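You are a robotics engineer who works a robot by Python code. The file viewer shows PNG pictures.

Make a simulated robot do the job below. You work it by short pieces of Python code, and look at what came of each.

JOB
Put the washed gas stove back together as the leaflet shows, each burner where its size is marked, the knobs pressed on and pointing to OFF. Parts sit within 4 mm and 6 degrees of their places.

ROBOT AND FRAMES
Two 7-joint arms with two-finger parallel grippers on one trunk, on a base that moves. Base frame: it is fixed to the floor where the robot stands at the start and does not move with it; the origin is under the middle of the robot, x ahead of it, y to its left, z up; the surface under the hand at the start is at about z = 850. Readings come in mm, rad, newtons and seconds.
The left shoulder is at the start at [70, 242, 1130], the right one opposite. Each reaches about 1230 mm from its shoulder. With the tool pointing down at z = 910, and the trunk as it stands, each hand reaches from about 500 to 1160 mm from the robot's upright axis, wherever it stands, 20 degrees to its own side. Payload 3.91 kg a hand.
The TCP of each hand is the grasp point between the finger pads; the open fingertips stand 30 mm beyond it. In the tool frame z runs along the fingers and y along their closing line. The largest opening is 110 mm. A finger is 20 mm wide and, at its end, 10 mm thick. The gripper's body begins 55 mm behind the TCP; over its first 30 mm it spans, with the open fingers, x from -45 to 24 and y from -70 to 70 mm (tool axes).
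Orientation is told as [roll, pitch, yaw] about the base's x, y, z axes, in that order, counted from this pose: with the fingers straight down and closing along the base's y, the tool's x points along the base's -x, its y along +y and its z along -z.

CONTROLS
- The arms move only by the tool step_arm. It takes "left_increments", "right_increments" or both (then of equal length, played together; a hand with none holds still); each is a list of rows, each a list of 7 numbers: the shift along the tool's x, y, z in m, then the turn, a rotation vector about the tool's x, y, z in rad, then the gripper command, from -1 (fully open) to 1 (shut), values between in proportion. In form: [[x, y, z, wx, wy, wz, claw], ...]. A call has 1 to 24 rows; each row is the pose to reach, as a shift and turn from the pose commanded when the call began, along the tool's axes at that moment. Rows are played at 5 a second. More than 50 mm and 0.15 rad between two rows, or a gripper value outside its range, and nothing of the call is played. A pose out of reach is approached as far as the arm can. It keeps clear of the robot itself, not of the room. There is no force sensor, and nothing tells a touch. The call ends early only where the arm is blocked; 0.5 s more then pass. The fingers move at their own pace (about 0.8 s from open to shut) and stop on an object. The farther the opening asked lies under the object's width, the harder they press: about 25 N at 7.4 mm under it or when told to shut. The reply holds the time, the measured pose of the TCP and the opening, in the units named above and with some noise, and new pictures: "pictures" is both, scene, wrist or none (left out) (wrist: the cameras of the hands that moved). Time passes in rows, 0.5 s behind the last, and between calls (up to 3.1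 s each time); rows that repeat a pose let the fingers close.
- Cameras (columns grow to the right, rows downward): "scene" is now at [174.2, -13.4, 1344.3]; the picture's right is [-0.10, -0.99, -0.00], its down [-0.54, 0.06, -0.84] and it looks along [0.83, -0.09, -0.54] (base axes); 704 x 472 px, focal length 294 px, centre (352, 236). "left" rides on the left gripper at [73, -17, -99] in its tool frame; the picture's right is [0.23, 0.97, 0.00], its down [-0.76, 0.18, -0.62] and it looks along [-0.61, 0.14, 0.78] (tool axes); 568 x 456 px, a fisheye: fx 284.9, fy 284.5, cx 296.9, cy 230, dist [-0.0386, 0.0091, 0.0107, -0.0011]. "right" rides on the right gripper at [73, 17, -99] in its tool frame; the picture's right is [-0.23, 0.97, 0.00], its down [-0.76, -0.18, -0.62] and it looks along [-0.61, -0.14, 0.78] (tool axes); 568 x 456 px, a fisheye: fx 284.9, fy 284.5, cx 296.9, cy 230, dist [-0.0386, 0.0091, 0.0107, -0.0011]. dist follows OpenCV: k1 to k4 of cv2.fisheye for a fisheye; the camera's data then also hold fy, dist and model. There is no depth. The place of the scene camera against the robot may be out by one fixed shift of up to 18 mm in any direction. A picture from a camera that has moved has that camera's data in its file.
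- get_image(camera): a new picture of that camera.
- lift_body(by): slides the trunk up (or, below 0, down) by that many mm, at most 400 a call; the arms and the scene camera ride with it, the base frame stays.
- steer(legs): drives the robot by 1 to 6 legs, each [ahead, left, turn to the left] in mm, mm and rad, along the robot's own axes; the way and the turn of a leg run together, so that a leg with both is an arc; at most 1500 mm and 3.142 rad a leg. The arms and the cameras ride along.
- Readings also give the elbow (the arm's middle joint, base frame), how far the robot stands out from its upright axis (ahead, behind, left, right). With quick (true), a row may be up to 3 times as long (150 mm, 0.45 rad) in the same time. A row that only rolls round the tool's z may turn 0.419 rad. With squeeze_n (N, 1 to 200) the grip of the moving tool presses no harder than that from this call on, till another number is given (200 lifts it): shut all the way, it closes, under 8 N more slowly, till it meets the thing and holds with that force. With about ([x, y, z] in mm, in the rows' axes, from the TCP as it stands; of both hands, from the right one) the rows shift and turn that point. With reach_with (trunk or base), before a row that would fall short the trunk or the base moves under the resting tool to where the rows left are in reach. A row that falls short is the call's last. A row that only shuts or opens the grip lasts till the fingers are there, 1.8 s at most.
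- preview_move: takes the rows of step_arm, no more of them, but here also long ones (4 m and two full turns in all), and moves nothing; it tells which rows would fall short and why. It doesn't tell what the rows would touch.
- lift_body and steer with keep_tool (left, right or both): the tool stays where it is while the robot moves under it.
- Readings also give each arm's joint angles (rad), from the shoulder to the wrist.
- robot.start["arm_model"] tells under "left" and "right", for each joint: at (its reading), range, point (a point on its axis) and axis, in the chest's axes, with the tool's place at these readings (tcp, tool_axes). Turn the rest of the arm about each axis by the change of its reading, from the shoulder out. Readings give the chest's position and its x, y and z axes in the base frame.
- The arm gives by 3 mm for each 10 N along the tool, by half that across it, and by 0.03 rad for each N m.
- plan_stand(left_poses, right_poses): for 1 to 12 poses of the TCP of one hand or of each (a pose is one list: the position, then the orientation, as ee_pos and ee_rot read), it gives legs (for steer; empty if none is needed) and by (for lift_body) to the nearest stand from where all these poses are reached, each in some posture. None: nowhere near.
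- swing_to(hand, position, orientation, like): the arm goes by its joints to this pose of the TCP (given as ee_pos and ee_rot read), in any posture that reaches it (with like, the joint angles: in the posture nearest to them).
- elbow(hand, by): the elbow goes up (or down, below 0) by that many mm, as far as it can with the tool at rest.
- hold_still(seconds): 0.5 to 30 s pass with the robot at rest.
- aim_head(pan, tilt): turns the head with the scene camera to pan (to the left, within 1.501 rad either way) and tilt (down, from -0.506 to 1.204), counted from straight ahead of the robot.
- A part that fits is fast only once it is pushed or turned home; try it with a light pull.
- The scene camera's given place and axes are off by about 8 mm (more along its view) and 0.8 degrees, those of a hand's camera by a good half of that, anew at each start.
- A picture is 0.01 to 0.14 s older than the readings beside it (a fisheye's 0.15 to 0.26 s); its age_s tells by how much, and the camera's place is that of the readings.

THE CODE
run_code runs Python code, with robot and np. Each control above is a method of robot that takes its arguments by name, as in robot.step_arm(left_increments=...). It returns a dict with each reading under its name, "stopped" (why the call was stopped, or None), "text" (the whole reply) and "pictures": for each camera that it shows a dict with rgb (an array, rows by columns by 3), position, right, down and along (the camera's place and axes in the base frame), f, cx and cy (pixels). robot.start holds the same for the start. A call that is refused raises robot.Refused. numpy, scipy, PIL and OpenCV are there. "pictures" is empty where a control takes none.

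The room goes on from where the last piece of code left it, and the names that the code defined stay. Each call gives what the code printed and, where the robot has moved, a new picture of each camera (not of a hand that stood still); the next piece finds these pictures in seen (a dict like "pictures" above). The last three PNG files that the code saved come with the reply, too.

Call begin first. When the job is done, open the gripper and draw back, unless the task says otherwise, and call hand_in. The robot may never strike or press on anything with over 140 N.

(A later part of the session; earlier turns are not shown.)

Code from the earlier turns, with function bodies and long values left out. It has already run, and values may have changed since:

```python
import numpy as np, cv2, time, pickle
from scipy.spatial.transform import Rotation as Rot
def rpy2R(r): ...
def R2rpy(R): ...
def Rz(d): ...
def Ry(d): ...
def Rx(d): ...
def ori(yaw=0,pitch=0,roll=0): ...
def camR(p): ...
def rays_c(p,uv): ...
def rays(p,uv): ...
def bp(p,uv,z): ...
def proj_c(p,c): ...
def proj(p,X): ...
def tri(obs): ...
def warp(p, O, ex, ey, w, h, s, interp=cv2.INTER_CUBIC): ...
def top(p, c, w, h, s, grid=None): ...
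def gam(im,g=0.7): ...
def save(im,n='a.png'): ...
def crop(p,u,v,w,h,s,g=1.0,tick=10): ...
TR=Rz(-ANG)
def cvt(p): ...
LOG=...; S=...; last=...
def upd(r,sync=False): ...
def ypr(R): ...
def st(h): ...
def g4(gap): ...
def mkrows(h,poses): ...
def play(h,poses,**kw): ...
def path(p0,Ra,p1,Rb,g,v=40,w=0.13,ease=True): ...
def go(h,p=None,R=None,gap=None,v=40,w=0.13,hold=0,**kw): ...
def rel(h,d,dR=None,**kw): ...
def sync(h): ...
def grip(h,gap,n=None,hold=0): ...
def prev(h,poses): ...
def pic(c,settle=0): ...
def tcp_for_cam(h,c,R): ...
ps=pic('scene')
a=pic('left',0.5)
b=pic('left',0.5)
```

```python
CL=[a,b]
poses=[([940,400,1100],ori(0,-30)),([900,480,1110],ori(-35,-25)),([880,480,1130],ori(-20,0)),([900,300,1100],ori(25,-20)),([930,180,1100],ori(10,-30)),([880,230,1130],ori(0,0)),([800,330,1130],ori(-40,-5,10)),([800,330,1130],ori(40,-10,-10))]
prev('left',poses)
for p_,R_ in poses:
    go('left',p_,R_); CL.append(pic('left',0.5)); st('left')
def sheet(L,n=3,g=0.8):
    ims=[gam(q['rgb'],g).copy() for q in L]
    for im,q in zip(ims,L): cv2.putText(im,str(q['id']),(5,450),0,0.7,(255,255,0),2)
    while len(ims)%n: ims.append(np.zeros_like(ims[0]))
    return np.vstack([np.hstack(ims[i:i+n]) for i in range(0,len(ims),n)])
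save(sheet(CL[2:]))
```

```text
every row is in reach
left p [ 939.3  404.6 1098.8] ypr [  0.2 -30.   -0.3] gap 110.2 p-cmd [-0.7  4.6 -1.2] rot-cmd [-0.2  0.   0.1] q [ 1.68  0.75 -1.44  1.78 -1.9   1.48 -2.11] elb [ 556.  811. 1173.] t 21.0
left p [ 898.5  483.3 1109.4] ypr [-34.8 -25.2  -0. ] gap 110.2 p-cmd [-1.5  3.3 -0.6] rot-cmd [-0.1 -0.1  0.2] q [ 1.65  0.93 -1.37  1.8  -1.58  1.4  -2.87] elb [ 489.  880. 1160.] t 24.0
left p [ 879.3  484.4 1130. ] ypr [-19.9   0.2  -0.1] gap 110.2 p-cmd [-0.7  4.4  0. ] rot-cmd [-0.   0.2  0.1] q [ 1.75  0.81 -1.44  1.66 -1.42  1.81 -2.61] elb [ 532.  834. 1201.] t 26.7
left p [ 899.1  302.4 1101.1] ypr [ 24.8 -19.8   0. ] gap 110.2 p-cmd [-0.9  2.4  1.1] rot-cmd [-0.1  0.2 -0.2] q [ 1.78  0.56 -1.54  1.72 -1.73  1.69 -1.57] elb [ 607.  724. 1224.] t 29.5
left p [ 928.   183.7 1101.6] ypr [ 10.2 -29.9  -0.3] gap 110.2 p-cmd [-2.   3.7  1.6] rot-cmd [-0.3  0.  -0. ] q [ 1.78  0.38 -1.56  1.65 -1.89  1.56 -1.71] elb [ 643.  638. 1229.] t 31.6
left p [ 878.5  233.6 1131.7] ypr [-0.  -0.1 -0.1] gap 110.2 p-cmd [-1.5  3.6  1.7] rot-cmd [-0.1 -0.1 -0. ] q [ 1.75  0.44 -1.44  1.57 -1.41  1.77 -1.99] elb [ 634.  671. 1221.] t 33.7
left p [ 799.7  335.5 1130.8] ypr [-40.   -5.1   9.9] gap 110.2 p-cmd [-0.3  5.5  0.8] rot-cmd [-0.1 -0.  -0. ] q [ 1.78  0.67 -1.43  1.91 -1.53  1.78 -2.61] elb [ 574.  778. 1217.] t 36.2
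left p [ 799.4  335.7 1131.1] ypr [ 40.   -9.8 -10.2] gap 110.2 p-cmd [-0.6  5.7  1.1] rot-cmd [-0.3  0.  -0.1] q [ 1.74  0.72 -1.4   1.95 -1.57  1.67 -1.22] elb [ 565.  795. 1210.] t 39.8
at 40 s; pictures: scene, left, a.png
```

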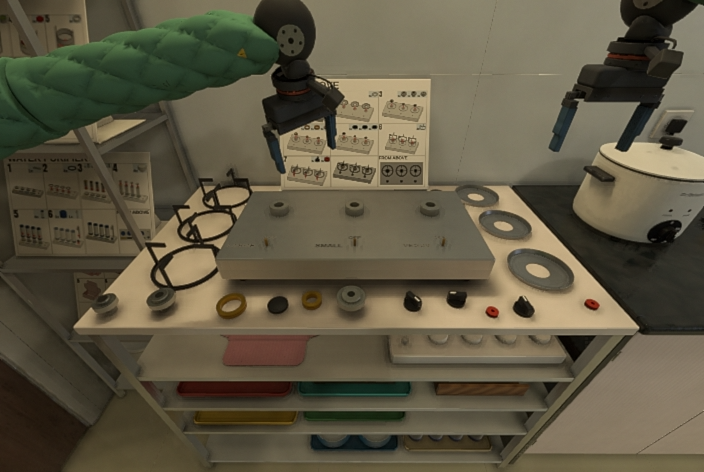

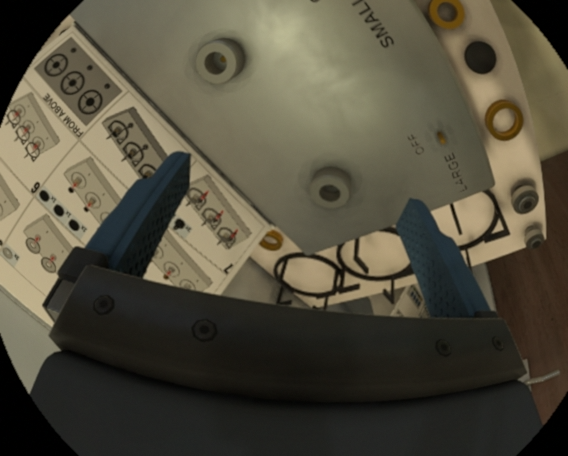

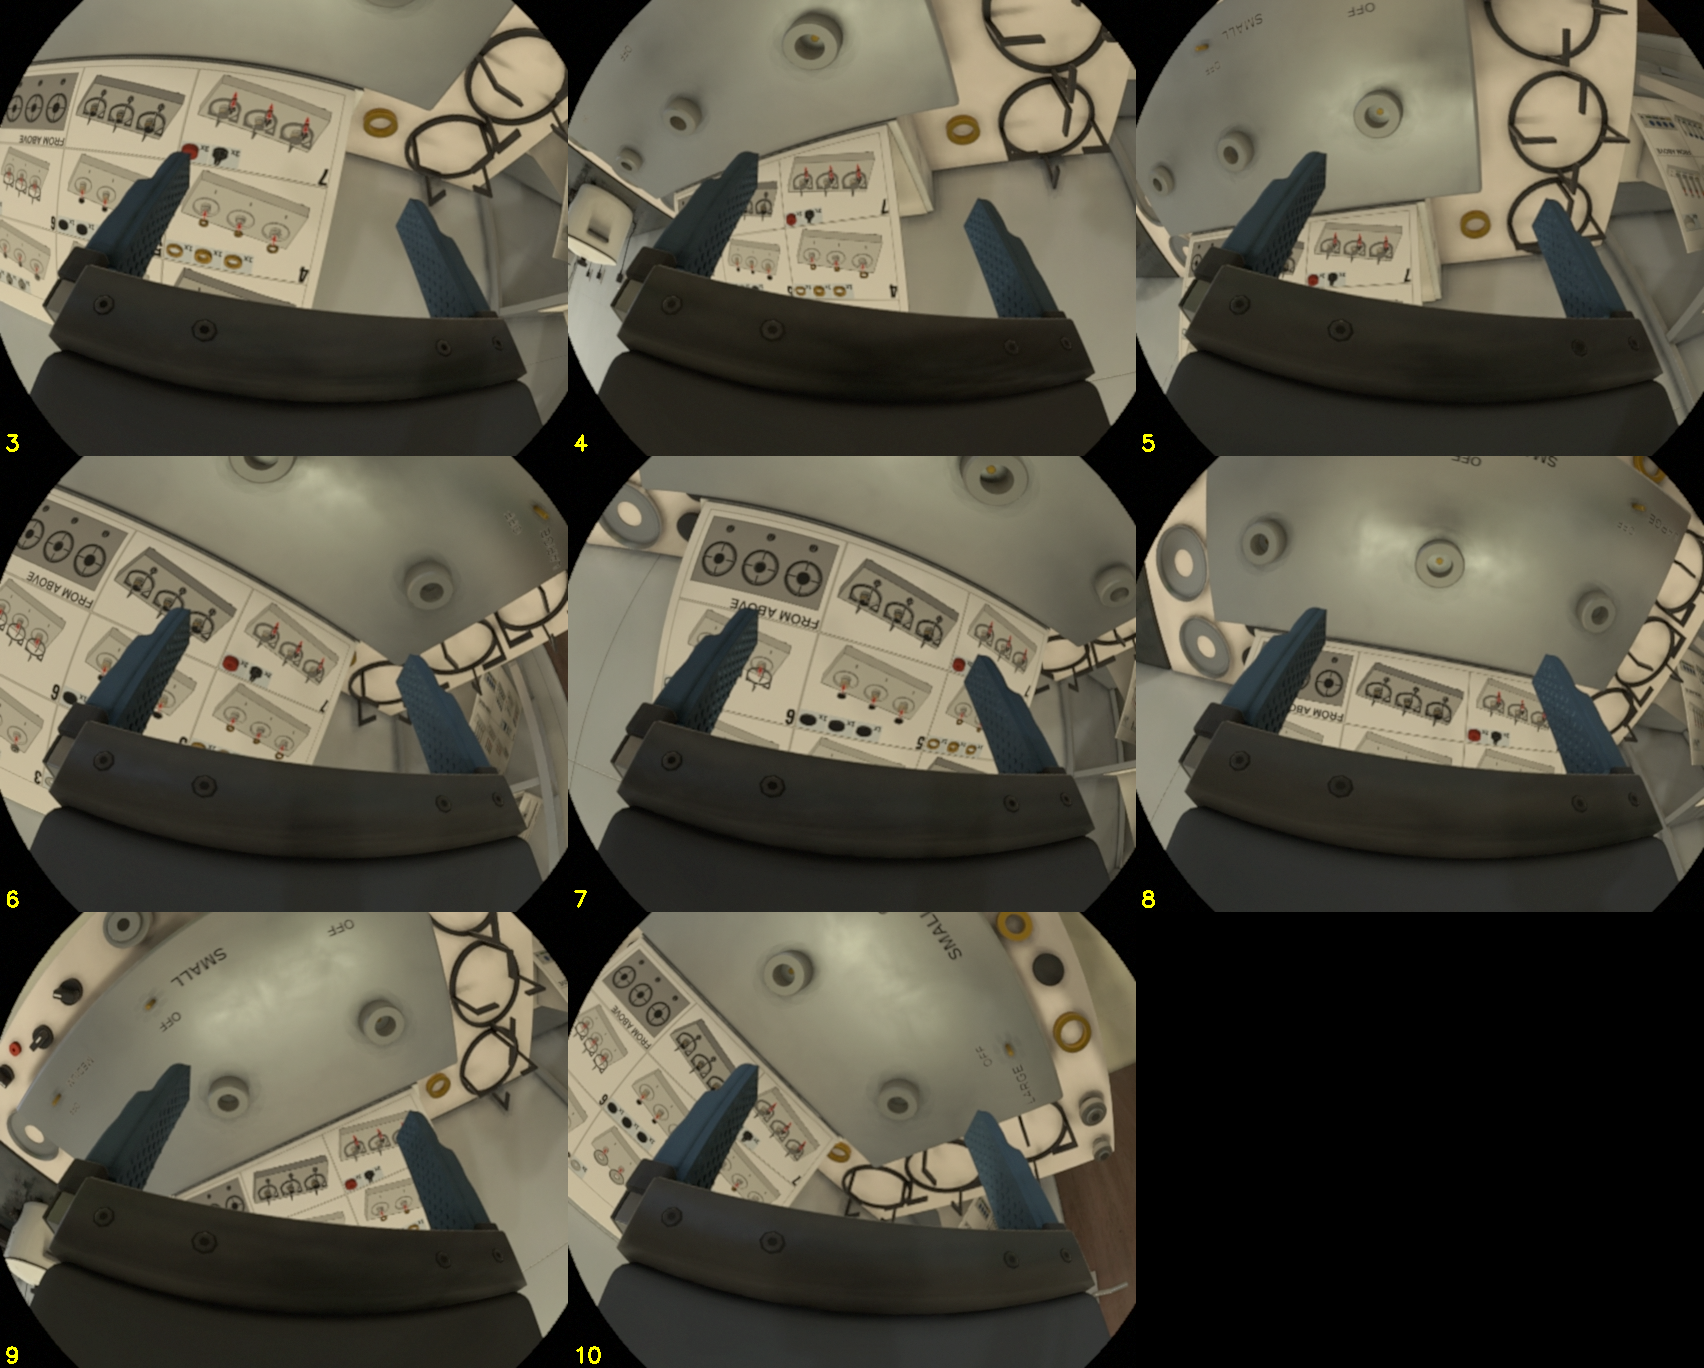

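```python
L=LOG
X1,e=tri([(L[4],(223,219)),(L[5],(177,280)),(L[6],(230,207)),(L[7],(390,208)),(L[8],(338,279)),(L[9],(350,271)),(L[2],(321,86)),(L[1],(330,38))]);print(X1,e)
X2,e=tri([(L[7],(151,102)),(L[10],(56,65)),(L[2],(89,37)),(L[6],(29,73))]);print(X2,e)
X3,e=tri([(L[7],(235,122)),(L[10],(90,102)),(L[2],(152,35)),(L[6],(90,104)),(L[8],(193,226))]);print(X3,e)
X4,e=tri([(L[1],(381,206)),(L[2],(391,283))]);print(X4,e)
print(tri([(L[4],(243,41)),(L[5],(241,119)),(L[6],(429,134)),(L[9],(384,114)),(L[10],(329,193))]))
n=np.cross(X2-X1,X4-X1);n/=np.linalg.norm(n);print(n)
```

```text
[1032.2   317.89 1011.7 ] [array([-0.6,  0. ]), array([ 2.7, -3.1]), array([ 3.8, -0.2]), array([0.1, 1.8]), array([-1.1, -3.2]), array([-2.5, -0.9]), array([-1.8,  4. ]), array([-3. ,  4.9])]
[1009.51   63.58  989.63] [array([-0.2,  0.7]), array([ 2.5, -1.7]), array([-3.9,  1.8]), array([2.2, 2.2])]
[1014.7   142.66  986.54] [array([-0.2,  2.6]), array([2.7, 0.2]), array([-3.3,  2.6]), array([2. , 0.1]), array([-1.7, -2.3])]
[1106.13  434.58 1163.74] [array([0.3, 0.5]), array([-0.4, -0.6])]
(array([870.95, 430.25, 953.06]), [array([-0.9,  7.4]), array([ 3.6, -3. ]), array([-0.4,  1.8]), array([-4.2, -1.4]), array([2.4, 0.3])])
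[-0.91  0.05  0.41]
at 40 s; pictures: none, as the robot has not moved
```

```python
go('left',[720,620,1130],ori(0,0)); CL.append(pic('left',0.5)); st('left')
CR=[]
poses=[([850,-100,1130],ori(0,0)),([880,-40,1110],ori(35,-25)),([900,70,1080],ori(0,-25)),([880,150,1100],ori(-25,-15)),([900,250,1130],ori(10,-40)),([860,200,1130],ori(0,0)),([790,100,1130],ori(40,-5,-10)),([790,100,1130],ori(-40,-10,10)),([700,-50,1100],ori(0,0))]
prev('right',poses)
for p_,R_ in poses:
    go('right',p_,R_); CR.append(pic('right',0.5)); st('right')
save(sheet(CR))
```

```text
left p [ 716.5  624.3 1129.7] ypr [ 0.1  0.2 -0.2] gap 110.2 p-cmd [-3.5  4.3 -0.3] rot-cmd [-0.2  0.2  0.1] q [ 1.73  1.19 -1.35  2.   -1.36  1.87 -2.29] elb [ 368.  957. 1168.] t 43.3
right hand would fall short: row 4, 5, 6, 7 (row 4: joint 1, 2 at its end (1 is at the shoulder); short by 23.0 mm and 0.122 rad; another posture of the arm reaches the last pose; with reach_with the robot looks for a place from which the rows are in reach)
right p [ 850.7  -96.2 1131.7] ypr [ 0.2  0.1 -0.1] gap 110.0 p-cmd [0.7 3.8 1.7] rot-cmd [-0.1  0.1  0.2] q [-0.7   2.39  0.72  1.72  2.14 -1.34  0.64] elb [ 427. -365. 1422.] t 46.2
right p [ 879.9  -37.  1110.9] ypr [ 35.2 -24.8  -0.1] gap 110.0 p-cmd [-0.1  3.   0.9] rot-cmd [-0.2  0.1  0.2] q [-0.81  2.29  0.87  1.85  1.92 -0.95  0.2 ] elb [ 428. -405. 1367.] t 48.8
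right p [ 899.1   75.2 1081.9] ypr [  0.4 -25.   -0.3] gap 110.0 p-cmd [-0.9  5.2  1.9] rot-cmd [-0.3  0.   0.2] q [-0.85  2.55  0.87  1.84  1.67 -0.99  1.14] elb [ 506. -292. 1415.] t 51.1
right p [ 884.1  132.1 1094.4] ypr [-18.7 -17.6   0.5] gap 110.0 p-cmd [  4.1 -17.9  -5.6] rot-cmd [-0.5 -2.6  6.4] q [-1.15  2.55  1.31  1.77  1.6  -1.45  1.48] elb [ 570. -291. 1313.] t 53.1
right p [ 884.3  143.5 1098.4] ypr [-15.  -20.6   1.3] gap 110.0 p-cmd [ -15.7 -106.5  -31.6] rot-cmd [  2.   19.5 -24.1] q [-1.15  2.55  1.32  1.8   1.55 -1.41  1.45] elb [ 570. -289. 1309.] t 54.3
right p [ 829.4  112.4 1114.1] ypr [-24.7  19.3  -2.4] gap 110.0 p-cmd [-30.6 -87.6 -15.9] rot-cmd [  1.8  19.5 -24.1] q [-1.07  2.55  1.19  1.63  2.29 -1.57  1.35] elb [ 556. -290. 1337.] t 56.9
right p [ 729.1   48.5 1141.7] ypr [16.3 11.4  1. ] gap 110.0 p-cmd [-60.9 -51.5  11.7] rot-cmd [  2.   19.8 -24. ] q [-0.9   2.39  1.14  1.93  2.17 -1.59  0.76] elb [ 478. -363. 1372.] t 59.5
right p [ 729.2   49.3 1141.3] ypr [-63.4   3.7  -4.4] gap 110.0 p-cmd [-60.8 -50.7  11.3] rot-cmd [  1.8  19.9 -24. ] q [-0.7   2.44  0.89  1.97  2.24 -1.35  2.06] elb [ 436. -345. 1440.] t 63.1
right p [ 581.2  -49.7 1149.3] ypr [-24.7  19.3  -2.2] gap 110.0 p-cmd [-118.8    0.3   49.3] rot-cmd [  2.   19.5 -24.1] q [-0.67  2.08  0.98  2.21  2.35 -1.61  1.43] elb [ 336. -475. 1339.] t 65.7
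at 66 s; pictures: scene, right, left, a.png
```

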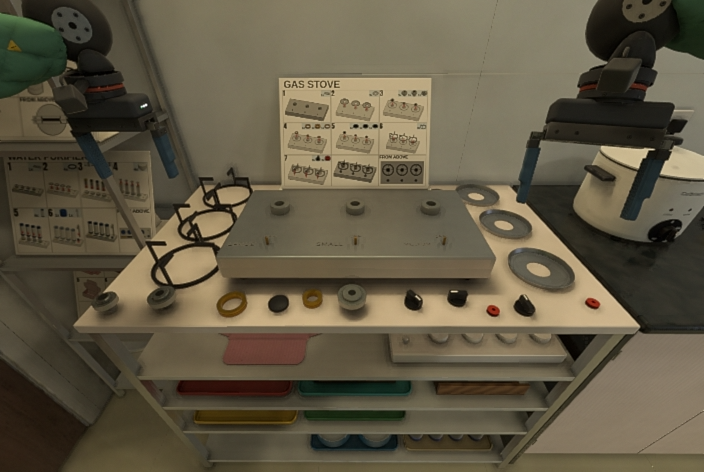

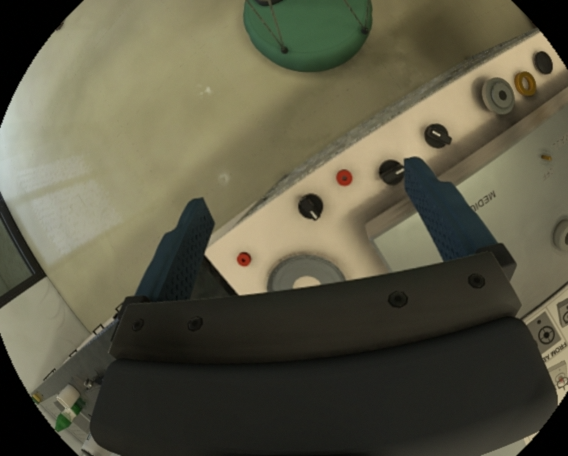

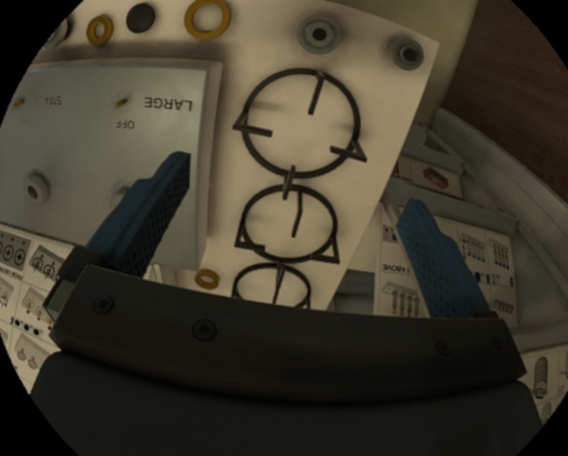

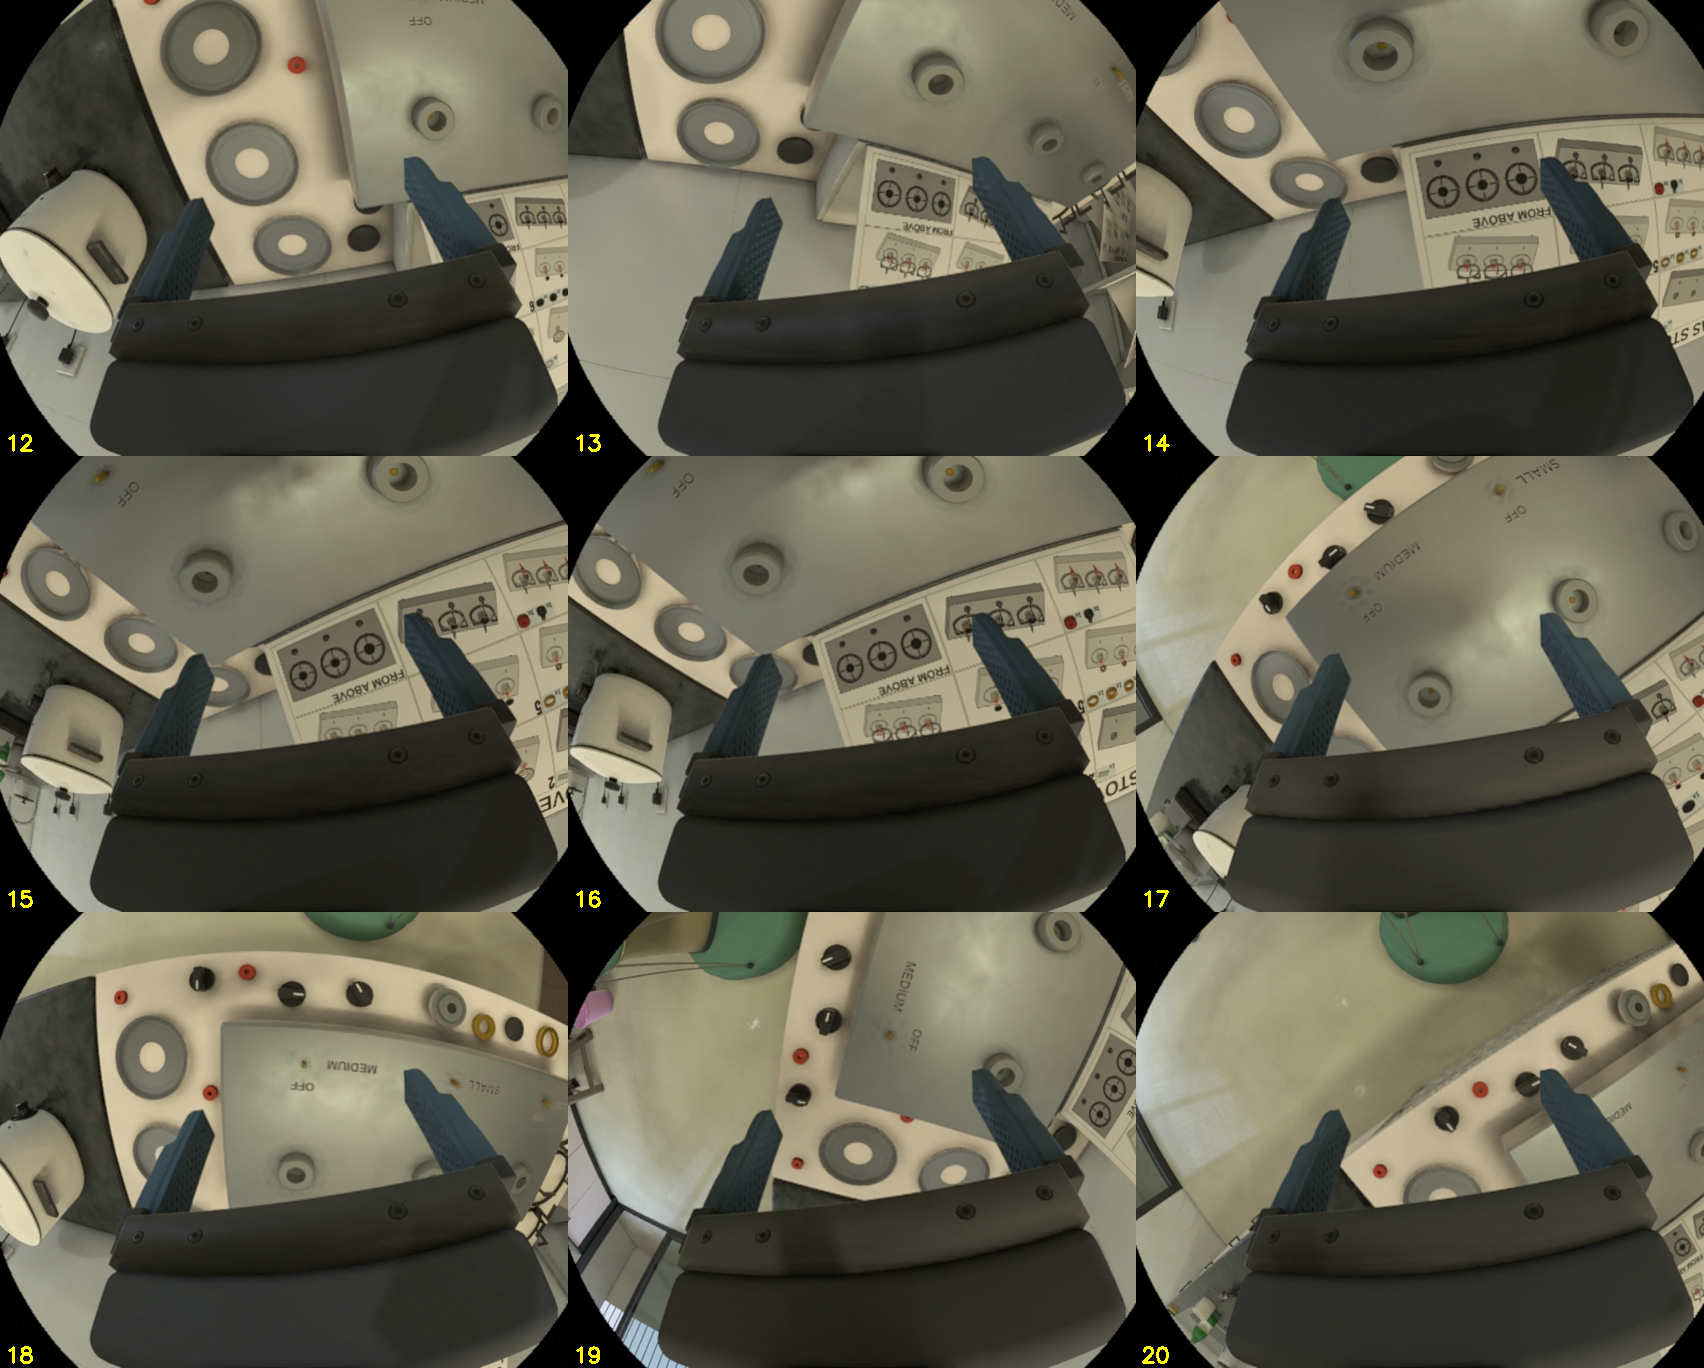

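```python
lib3 = r'''
from scipy.optimize import least_squares
AM=robot.start['arm_model']
def fk(h,q,allp=False):
    m=AM[h]; Rm=np.eye(3); t=np.zeros(3); pts=[]
    for i in range(7):
        ax=np.array(m['axis'][i]); ax=ax/np.linalg.norm(ax); pt=np.array(m['point'][i])
        pts.append(Rm@pt+t)
        Ri=Rot.from_rotvec(ax*(q[i]-m['at'][i])).as_matrix()
        t=t+Rm@(pt-Ri@pt); Rm=Rm@Ri
    r=last['r']; C=TR@np.array(r['chest axes']).T; c=TR@np.array(r['chest position'])
    p=C@(Rm@np.array(m['tcp'])+t)+c; R=C@Rm@np.array(m['tool_axes']).T
    u,s,vt=np.linalg.svd(R); R=u@vt
    if allp: return p,R,np.array([C@x+c for x in pts])
    return p,R
def ik(h,p,R,q0,wq=0.3):
    rg=np.array(AM[h]['range']); q0=np.clip(q0,rg[:,0]+.02,rg[:,1]-.02)
    def f(q):
        a,B=fk(h,q); return np.r_[a-p,300*Rot.from_matrix(B@R.T).as_rotvec(),wq*(q-q0)]
    s=least_squares(f,q0,bounds=(rg[:,0]+.01,rg[:,1]-.01)); return s.x,np.linalg.norm(s.fun[:6])
def play(h,poses,check=True,tol=12,**kw):
    for i in range(0,len(poses),24):
        ch=poses[i:i+24]
        rows=[[float(x) for x in row] for row in mkrows(h,ch)]
        if check:
            t=robot.preview_move(**{h+'_increments':rows})['text']
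            if 'every row is in reach' not in t: raise RuntimeError('preview: '+t)
        r=robot.step_arm(**{h+'_increments':rows},**kw)
        S[h]['cp'],S[h]['cR'],S[h]['grip']=np.array(ch[-1][0],float),ch[-1][1],ch[-1][2]
        upd(r)
        dev=np.linalg.norm(S[h]['p']-S[h]['cp']); dr=np.degrees(Rot.from_matrix(S[h]['R']@S[h]['cR'].T).magnitude())
        if r.get('stopped') or dev>tol or dr>5:
            st(h); sync(h); print(r['text'][:200]); raise RuntimeError('stopped or off by %.1f mm %.1f deg'%(dev,dr))
    return r
def swing(h,p,R,like=None):
    kw={} if like is None else dict(like=[float(x) for x in like])
    r=robot.swing_to(hand=h,position=[float(x) for x in TR.T@np.array(p,float)],orientation=[float(x) for x in R2rpy(TR.T@R)],**kw)
    upd(r,h); st(h); return r
'''
open('lib3.py','w').write(lib3); exec(lib3)
sync('right'); sync('left')
for h in('left','right'):
    p_,R_=fk(h,S[h]['q']); print(p_-S[h]['p'],ypr(R_),ypr(S[h]['R']))
for s6 in (1,-1):
  for q0 in ([1.7,0.9,1.35,1.9,1.4,s6*1.8,2.1],[1.7,0.9,1.35,1.9,-1.7,s6*1.8,-1.0]):
    q,e=ik('right',np.array([700,-100,1130]),ori(),np.array(q0)); print(q,e,fk('right',q,True)[2][3])
print(S['left']['q'])
```

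```text
[-10.16   1.74   5.29] [ 0.07 -0.33 -0.23] [ 0.08  0.17 -0.23]
[-10.58   0.97   4.43] [-24.69  18.9   -2.27] [-24.73  19.31  -2.23]
[ 1.14 -0.39  0.66  1.99  1.69  2.    1.77] 178.39536920713473 [612.09 170.72 939.62]
[ 1.44  1.05 -1.01  2.06 -1.41  2.   -2.11] 0.0015521400551191434 [ 434.68 -467.88 1108.08]
[ 1.44  1.05 -1.01  2.06  1.73 -2.    1.03] 0.0015534436621749304 [ 434.73 -467.84 1107.96]
[ 1.14 -0.39  0.66  1.99 -1.45 -2.   -1.37] 178.2954388389781 [612.1  170.72 939.64]
[ 1.73  1.19 -1.35  2.   -1.36  1.87 -2.29]
at 66 s; pictures: none, as the robot has not moved
```

```python
go('right',[640,-120,1200],ori(0,-10)); st('right')
q,e=ik('right',np.array([720,-120,1200]),ori(0,-10),np.array([1.75,1.0,-1.4,2.0,1.7,-1.8,1.0])); print(q,e,fk('right',q,True)[2][3])
for t in np.linspace(0,1,7):
    qq=S['right']['q']*(1-t)+q*t; p_,R_,pts=fk('right',qq,True); print(p_,pts[3])
```

```text
right p [ 639.8 -119.9 1200. ] ypr [  0. -10.  -0.] gap 110.0 p-cmd [-0.2  0.1  0. ] rot-cmd [-0.  0.  0.] q [-0.6   1.96  1.06  2.2   1.93 -1.6   0.95] elb [ 287. -505. 1310.] t 68.4
[ 1.82  1.11 -1.33  2.02  1.74 -1.83  0.93] 3.977819723007462e-05 [ 398.23 -484.1  1200.86]
[ 630.38 -118.34 1205.83] [ 286.13 -502.44 1309.65]
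[ 611.11 -224.77 1211.62] [ 197.37 -533.13 1272.2 ]
[ 599.38 -287.74 1187.67] [ 159.51 -551.3  1199.42]
[ 615.23 -295.21 1154.97] [ 181.62 -555.06 1128.03]
[ 653.9  -253.36 1141.02] [ 250.5  -544.03 1093.46]
[ 694.32 -184.54 1157.84] [ 335.26 -519.51 1117.46]
[ 720. -120. 1200.] [ 398.23 -484.1  1200.86]
at 68 s; pictures: scene, right
```

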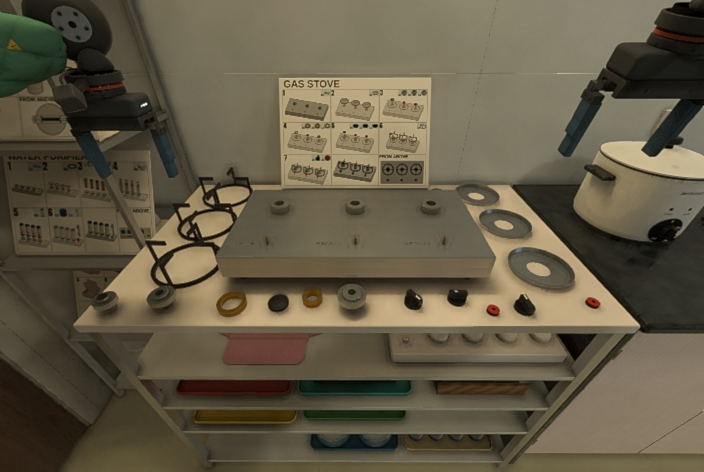

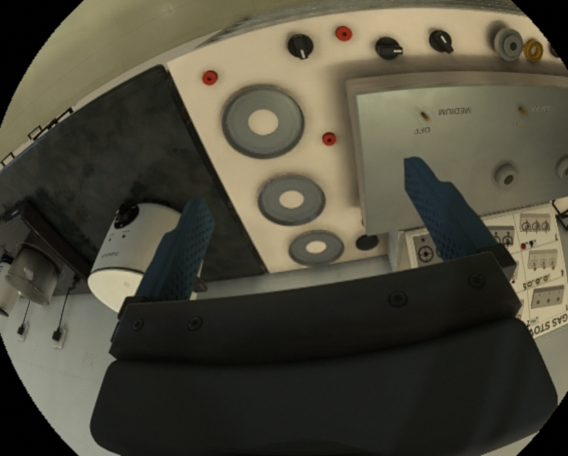

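```python
swing('right',[720,-120,1200],ori(0,-10),like=q)
n0=len(CR)
poses=[([860,200,1130],ori(0,0)),([900,250,1130],ori(10,-40)),([860,330,1120],ori(-30,-15)),([850,120,1100],ori(50,-15,-10)),([930,60,1150],ori(10,-45)),([760,-100,1100],ori(0,0))]
for p_,R_ in poses:
    go('right',p_,R_); CR.append(pic('right',0.5)); st('right')
save(sheet(CR[n0:]))
```

```text
right p [ 719.8 -119.4 1200.4] ypr [ 0.1 -9.9  0.2] gap 110.0 p-cmd [0. 0. 0.] rot-cmd [0. 0. 0.] q [ 1.81  1.12 -1.3   2.04  1.75 -1.84  0.95] elb [ 397. -487. 1195.] t 78.8
right p [ 861.5  197.5 1128.2] ypr [-0.1  0.1 -0.3] gap 110.0 p-cmd [ 1.5 -2.5 -1.8] rot-cmd [-0.3  0.1 -0.1] q [ 1.74  0.49 -1.42  1.63  1.72 -1.79  1.17] elb [ 628. -240. 1211.] t 82.6
right p [ 900.7  249.2 1128.1] ypr [ 10.  -39.8  -0.2] gap 110.0 p-cmd [ 0.7 -0.8 -1.9] rot-cmd [-0.2  0.2 -0.1] q [ 1.74  0.51 -1.48  1.83  1.11 -1.42  1.18] elb [ 621. -250. 1211.] t 85.1
right p [ 861.6  329.  1118.4] ypr [-30.2 -15.1  -0.3] gap 110.0 p-cmd [ 1.6 -1.  -1.6] rot-cmd [-0.3  0.1 -0.3] q [ 1.78  0.27 -1.49  1.59  1.51 -1.77  1.83] elb [ 660. -123. 1236.] t 87.8
right p [ 850.2  118.9 1098.4] ypr [ 49.9 -14.8 -10.1] gap 110.0 p-cmd [ 0.2 -1.1 -1.6] rot-cmd [-0.2  0.  -0.2] q [ 1.73  0.71 -1.46  1.88  1.5  -1.54  0.33] elb [ 568. -342. 1198.] t 91.2
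right p [ 931.2   59.2 1148. ] ypr [ 10.1 -44.7  -0.4] gap 110.0 p-cmd [ 1.2 -0.8 -2. ] rot-cmd [-0.3  0.2 -0.2] q [ 1.69  0.81 -1.4   1.89  1.09 -1.31  0.95] elb [ 537. -385. 1180.] t 93.9
right p [ 760.9 -100.2 1099. ] ypr [-0.3 -0.3 -0.2] gap 110.0 p-cmd [ 0.9 -0.2 -1. ] rot-cmd [-0.2 -0.3 -0.3] q [ 1.71  1.06 -1.4   1.97  1.73 -1.8   0.94] elb [ 432. -473. 1173.] t 97.3
at 97 s; pictures: scene, right, a.png
```

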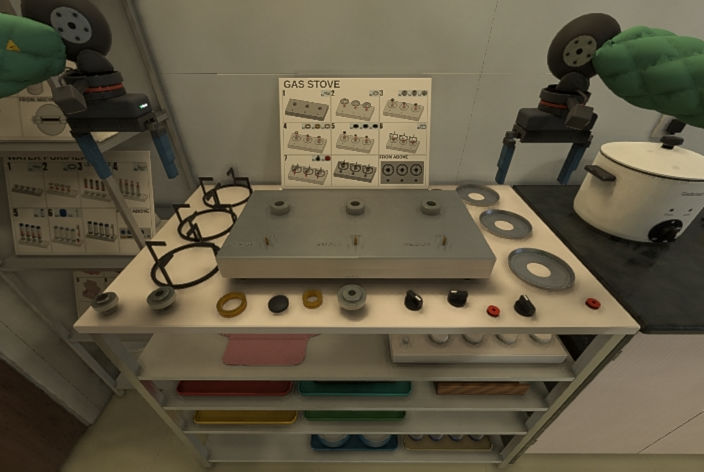

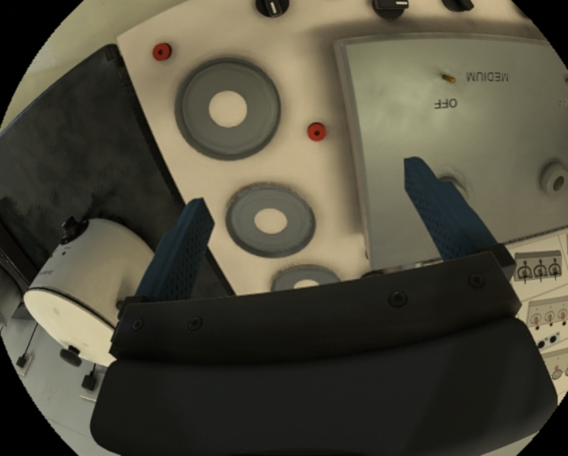

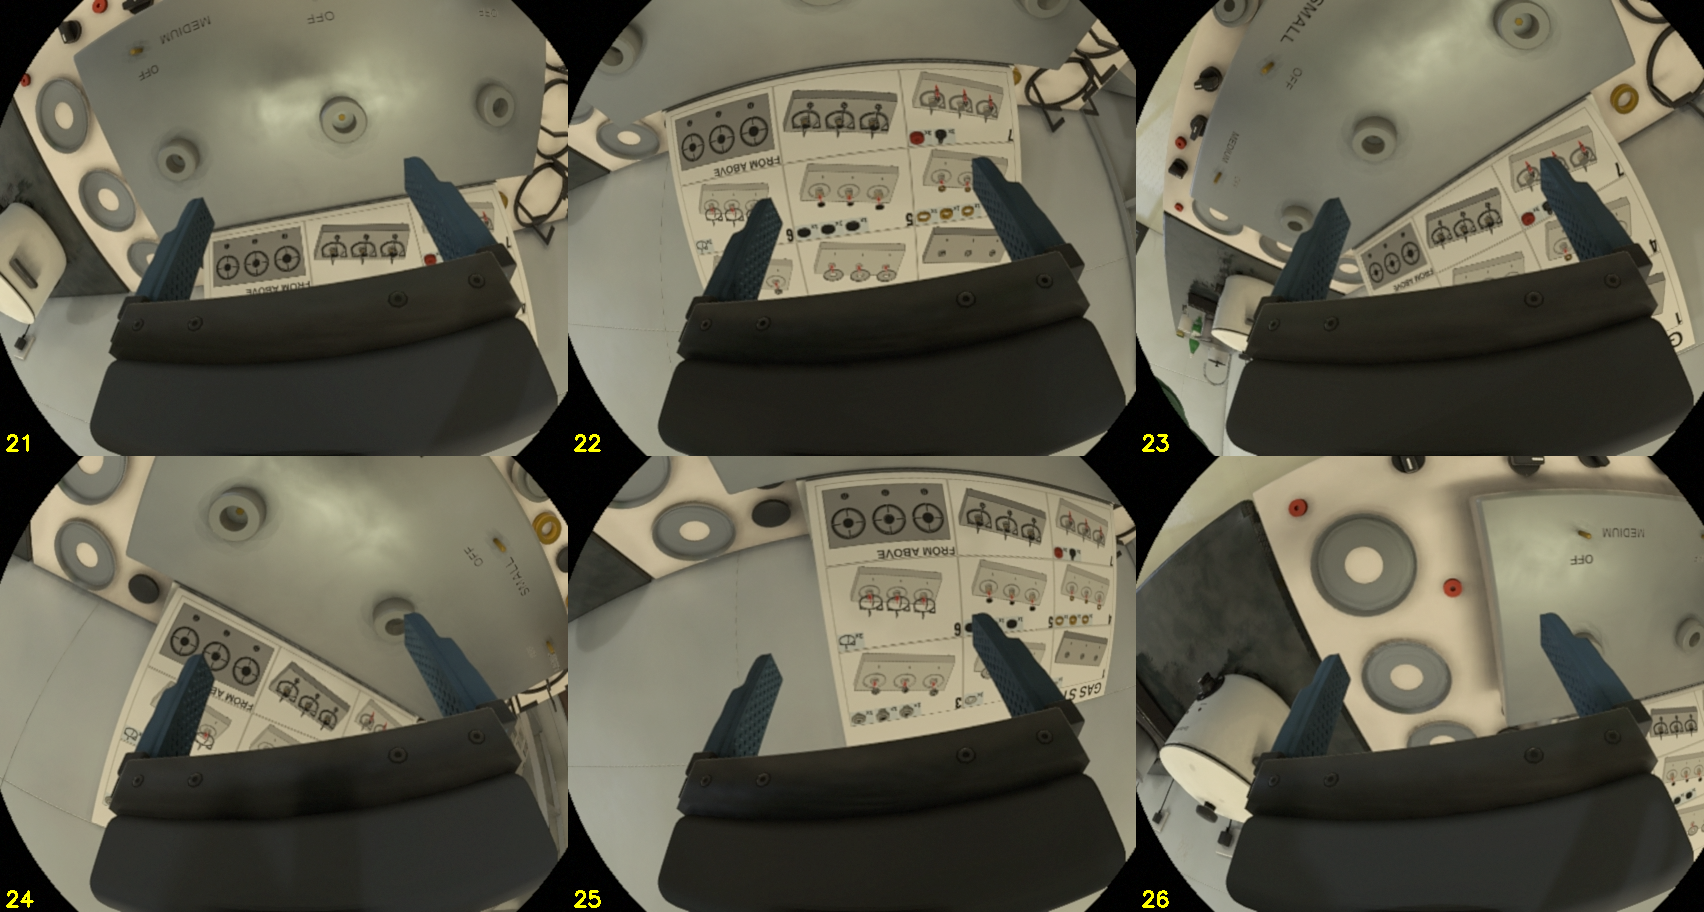

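```python
lib4 = r'''
if 'CAL' not in globals(): CAL={'left':np.zeros(6),'right':np.zeros(6),'scene':np.zeros(6)}
def C(q,cal=None,d=None):
    raw=q.get('raw',q); x=CAL[raw['cam']] if cal is None else cal
    if d is not None: x=x+d
    M=camR(raw); o=dict(raw); o['raw']=raw
    o['position']=raw['position']+M@x[:3]; M=M@Rot.from_rotvec(x[3:]/1000).as_matrix()
    o['right'],o['down'],o['along']=M.T
    return o
MASK={}
for h,poly in dict(left=[(0,456),(20,380),(38,300),(55,245),(85,225),(138,172),(172,146),(196,148),(196,195),(156,272),(300,298),(424,308),(390,225),(405,192),(425,194),(462,236),(500,306),(525,318),(568,420),(568,456)],right=[(0,456),(84,430),(104,340),(120,294),(150,238),(190,192),(210,194),(221,225),(198,292),(320,280),(434,256),(400,190),(398,152),(424,150),(462,182),(500,238),(520,256),(528,318),(568,400),(568,456)]).items():
    m=np.ones((456,568),np.uint8); cv2.fillPoly(m,[np.array(poly,np.int32)],0)
    yy,xx=np.mgrid[:456,:568]; m[np.hypot(xx-297,yy-230)>305]=0; m[:2]=0; m[:,:2]=0; m[:,-2:]=0
    MASK[h]=m
def look(c,settle=0.5): return C(pic(c,settle))
'''
open('lib4.py','w').write(lib4); exec(lib4)
O=np.array([1060,235,1075.]); nn=np.array([-0.91,0.03,0.41]); 
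def frame(nn):
    nn=nn/np.linalg.norm(nn); ex=np.cross([0,0,1.],nn); ex/=np.linalg.norm(ex); ey=np.cross(ex,nn); return ex,ey
views=[q for q in LOG if q['cam']!='scene' and q['id'] not in (11,20,17,18)]
def match(O,nn,srch=22,s=1.5,hw=15):
    ex,ey=frame(nn); W,H=480,340; ims=[];ms=[]
    for q in views:
        c=C(q); im=warp(c,O,ex,ey,W,H,s); ims.append(cv2.GaussianBlur(cv2.cvtColor(im,cv2.COLOR_RGB2GRAY).astype(np.float32),(0,0),1.0))
        cm=dict(c); cm['rgb']=MASK[q['cam']]; ms.append(warp(cm,O,ex,ey,W,H,s,cv2.INTER_NEAREST))
    k=int(hw*s); sr=int(srch*s); tracks=[]; used=[]
    toX=lambda u,v:O+ex*(u-W*s/2)/s+ey*(v-H*s/2)/s
    for rid in (22,7,3,2,25,1):
        ri=[i for i,q in enumerate(views) if q['id']==rid][0]
        m=cv2.erode(ms[ri],np.ones((2*k+3,2*k+3),np.uint8)); m[:50]=0;m[-62:]=0;m[:,:60]=0;m[:,-60:]=0
        for u,v in cv2.goodFeaturesToTrack(ims[ri],150,0.03,22,mask=m,blockSize=11)[:,0].astype(int):
            if any(np.hypot(u-a,v-b)<22 for a,b in used): continue
            used.append((u,v)); T=ims[ri][v-k:v+k+1,u-k:u+k+1]; obs=[]
            for i,q in enumerate(views):
                v0,u0=max(0,v-k-sr),max(0,u-k-sr)
                res=cv2.matchTemplate(ims[i][v0:v+k+sr+1,u0:u+k+sr+1],T,cv2.TM_CCOEFF_NORMED)
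                _,mx,_,(a,b)=cv2.minMaxLoc(res)
                if mx<0.86 or a in(0,res.shape[1]-1) or b in(0,res.shape[0]-1): continue
                uu,vv=u0+a+k,v0+b+k
                if ms[i][vv-k:vv+k+1,uu-k:uu+k+1].min()==0: continue
                da=0.5*(res[b,a-1]-res[b,a+1])/(res[b,a-1]-2*mx+res[b,a+1]); db=0.5*(res[b-1,a]-res[b+1,a])/(res[b-1,a]-2*mx+res[b+1,a])
                obs.append((i,proj(C(q),toX(uu+da,vv+db))))
            if len(obs)>=4: tracks.append((toX(u,v),obs))
    return tracks
def ba(tracks,pv=(0.3,1.0)):
    from scipy.sparse import lil_matrix
    nv=len(views); nt=len(tracks)
    ob=[(i,j,uv) for j,(X,o) in enumerate(tracks) for i,uv in o]; ob.sort(key=lambda t:t[0])
    I=np.array([o[0] for o in ob]);J=np.array([o[1] for o in ob]);U=np.array([o[2] for o in ob])
    x0=np.r_[CAL['left'],CAL['right'],np.zeros(6*nv),np.array([t[0] for t in tracks]).ravel()]
    sg=np.array([pv[0]]*3+[pv[1]]*3)
    def f(x):
        X=x[12+6*nv:].reshape(-1,3); out=np.zeros((len(ob),2))
        for i,q in enumerate(views):
            m=I==i
            if m.any(): out[m]=proj(C(q,x[:6] if q['cam']=='left' else x[6:12],x[12+6*i:18+6*i]),X[J[m]])-U[m]
        return np.r_[out.ravel()/0.3,(x[12:12+6*nv].reshape(-1,6)/sg).ravel(),x[:12]/np.array([5,5,5,10,10,10]*2)]
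    A=lil_matrix((2*len(ob)+6*nv+12,len(x0)),dtype=int)
    for n,(i,j,uv) in enumerate(ob):
        o=0 if views[i]['cam']=='left' else 6
        A[2*n:2*n+2,o:o+6]=1;A[2*n:2*n+2,12+6*i:18+6*i]=1;A[2*n:2*n+2,12+6*nv+3*j:15+6*nv+3*j]=1
    for n in range(6*nv): A[2*len(ob)+n,12+n]=1
    for n in range(12): A[2*len(ob)+6*nv+n,n]=1
    s=least_squares(f,x0,jac_sparsity=A,loss='soft_l1',f_scale=2,max_nfev=60,tr_options=dict(atol=1e-10,btol=1e-10))
    e=np.linalg.norm(s.fun[:2*len(ob)].reshape(-1,2),axis=1)*0.3
    print(len(tracks),len(ob),'median',np.median(e),'90%',np.percentile(e,90),'cal',s.x[:6],s.x[6:12],'perview rms',s.x[12:12+6*nv].reshape(-1,6).std(0))
    return s.x,s.x[12+6*nv:].reshape(-1,3)
for it,sr in enumerate((16,8,4)):
    tr=match(O,nn,sr); x,X=ba(tr); CAL['left']=x[:6];CAL['right']=x[6:12]
    m=np.ones(len(X),bool)
    for _ in range(4):
        c=X[m].mean(0); n_=np.linalg.svd(X[m]-c)[2][2]; d=(X-c)@n_; m=np.abs(d)<3*np.median(np.abs(d))+0.3
    nn=n_*np.sign(-n_[0]); O=O-nn*((O-c)@nn); print(O,nn,np.std(d[m]))
```

```text
106 963 median 0.11833410006041459 90% 0.25494524551116143 cal [-2.1  -1.95 10.46 -3.71  3.35  1.81] [ -2.2    1.21  -4.22   0.93   3.72 -11.33] perview rms [0.48 0.32 0.24 0.98 1.02 0.65]
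[1069.79  235.03 1069.35] [-0.87 -0.    0.5 ] 0.5617627264266999
103 908 median 0.05750391308559483 90% 0.12029000862722446 cal [-1.84 -1.79 10.4  -3.31  2.89  1.97] [ -2.     1.06  -4.37   0.06   3.21 -11.69] perview rms [0.42 0.32 0.25 1.   1.13 0.65]
[1069.75  235.03 1069.37] [-0.87 -0.    0.5 ] 0.09422313018832762
103 899 median 0.05595314926509957 90% 0.11764686595265296 cal [-1.89 -1.78 10.36 -3.36  2.96  2.01] [ -2.03   1.12  -4.38   0.18   3.21 -11.64] perview rms [0.42 0.32 0.24 0.99 1.13 0.65]
[1069.74  235.03 1069.38] [-0.87 -0.    0.5 ] 0.09793181797078743
at 97 s; pictures: none, as the robot has not moved
```

```python
pickle.dump(CAL,open('cal.pkl','wb'))
DV={q['id']:x[12+6*i:18+6*i] for i,q in enumerate(views)}
ex,ey=frame(nn)
def mosaic(O,W,H,s,pw=8):
    acc=0;wt=0
    for q in views:
        c=C(q,d=DV[q['id']]); im=warp(c,O,ex,ey,W,H,s).astype(np.float32)
        cm=dict(c); cm['rgb']=cv2.blur(cv2.erode(MASK[q['cam']],np.ones((5,5))).astype(np.float32),(5,5)); m=warp(cm,O,ex,ey,W,H,s,cv2.INTER_LINEAR)
        a_,b_=np.meshgrid((np.arange(int(W*s))-int(W*s)/2)/s,(np.arange(int(H*s))-int(H*s)/2)/s)
        D=O+a_[...,None]*ex+b_[...,None]*ey-c['position']; d=np.linalg.norm(D,axis=2)
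        w=m*(np.abs(D@nn)/d*200/d)**pw*((D@c['along'])>0)
        acc=acc+im*w[...,None]; wt=wt+w
    im=acc/(wt[...,None]+1e-12)
    im=im+1.2*(im-cv2.GaussianBlur(im,(0,0),s*1.0))
    return np.clip(im*1.25,0,255).astype(np.uint8)
save(mosaic(O,480,350,3.3))
```

```text
at 97 s; pictures: a.png
```

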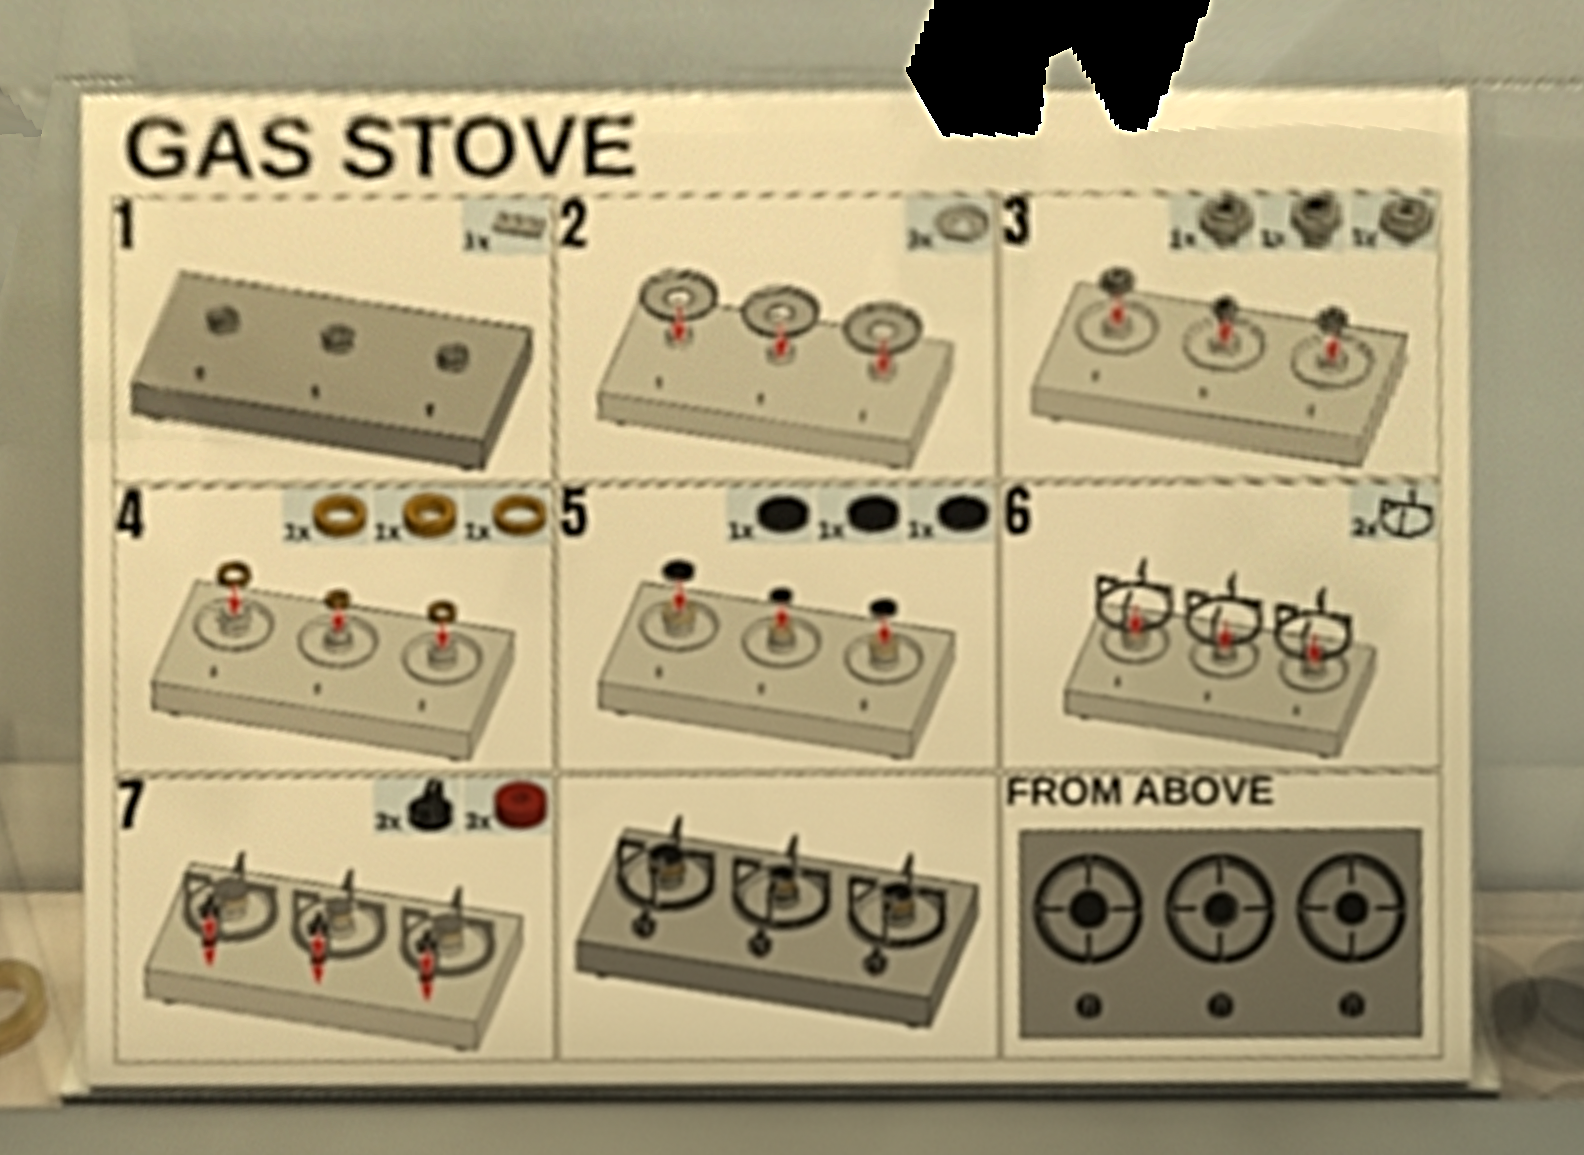

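```python
SR=[]
poses=[([680,-220,970],ori(0,0)),([790,-220,960],ori(0,-15)),([900,-200,1000],ori(30,-10)),([1060,-130,1030],ori(0,0)),([1080,-140,1030],ori(50,-5)),([760,20,1020],ori(0,0)),([660,-60,970],ori(0,-10)),([660,70,970],ori(0,0)),([680,220,990],ori(0,-10))]
for p_,R_ in poses:
    go('right',p_,R_); SR.append(look('right')); st('right')
save(sheet(SR))
```

```text
right p [ 680.1 -221.4  970.1] ypr [-0.3 -0.3 -0.2] gap 110.0 p-cmd [ 0.1 -1.4  0.1] rot-cmd [-0.2 -0.3 -0.3] q [ 1.53  1.37 -1.45  2.13  1.59 -1.64  0.77] elb [ 284. -537. 1127.] t 100.0
right p [ 791.4 -220.8  960. ] ypr [ -0.3 -15.   -0.6] gap 110.0 p-cmd [ 1.4 -0.8  0. ] rot-cmd [-0.6  0.  -0.4] q [ 1.49  1.27 -1.44  2.    1.38 -1.44  0.74] elb [ 338. -521. 1122.] t 102.1
right p [ 900.4 -201.3  999.5] ypr [ 30.  -10.   -0.2] gap 110.0 p-cmd [ 0.4 -1.3 -0.5] rot-cmd [-0.2 -0.1  0. ] q [ 1.55  1.06 -1.42  1.68  1.55 -1.52  0.09] elb [ 435. -474. 1128.] t 104.5
right p [1061.2 -133.8 1031. ] ypr [-0.  -0.1 -0.1] gap 110.0 p-cmd [ 1.2 -3.8  1. ] rot-cmd [-0.1 -0.1 -0. ] q [ 1.63  0.66 -1.47  1.11  1.55 -1.7   0.46] elb [ 591. -320. 1160.] t 107.7
right p [1080.9 -142.  1030.4] ypr [49.7 -4.6 -0.3] gap 110.0 p-cmd [ 0.9 -2.   0.4] rot-cmd [-0.5  0.1 -0.3] q [ 1.61  0.66 -1.43  1.07  1.54 -1.64 -0.46] elb [ 588. -318. 1152.] t 110.3
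right p [ 759.8   20.3 1019.6] ypr [ 0.1 -0.1 -0.3] gap 110.0 p-cmd [-0.2  0.3 -0.4] rot-cmd [-0.3 -0.1  0.1] q [ 1.63  0.89 -1.46  2.02  1.66 -1.69  1.13] elb [ 507. -412. 1152.] t 113.5
right p [660.3 -62.4 970.6] ypr [-0.1 -9.9 -0.2] gap 110.0 p-cmd [ 0.3 -2.4  0.6] rot-cmd [-0.2  0.1 -0.1] q [ 1.56  1.18 -1.48  2.33  1.46 -1.56  1.15] elb [ 382. -500. 1131.] t 115.7
right p [661.3  68.9 968.7] ypr [-0.2 -0.2 -0.2] gap 110.0 p-cmd [ 1.3 -1.1 -1.3] rot-cmd [-0.2 -0.2 -0.2] q [ 1.55  0.89 -1.48  2.25  1.59 -1.64  1.36] elb [ 511. -412. 1128.] t 117.7
right p [681.9 219.6 987.9] ypr [ -0.2 -10.   -0.4] gap 110.0 p-cmd [ 1.9 -0.4 -2.1] rot-cmd [-0.4 -0.  -0.3] q [ 1.58  0.58 -1.49  2.17  1.45 -1.65  1.59] elb [ 613. -281. 1145.] t 120.0
at 120 s; pictures: scene, right, a.png
```

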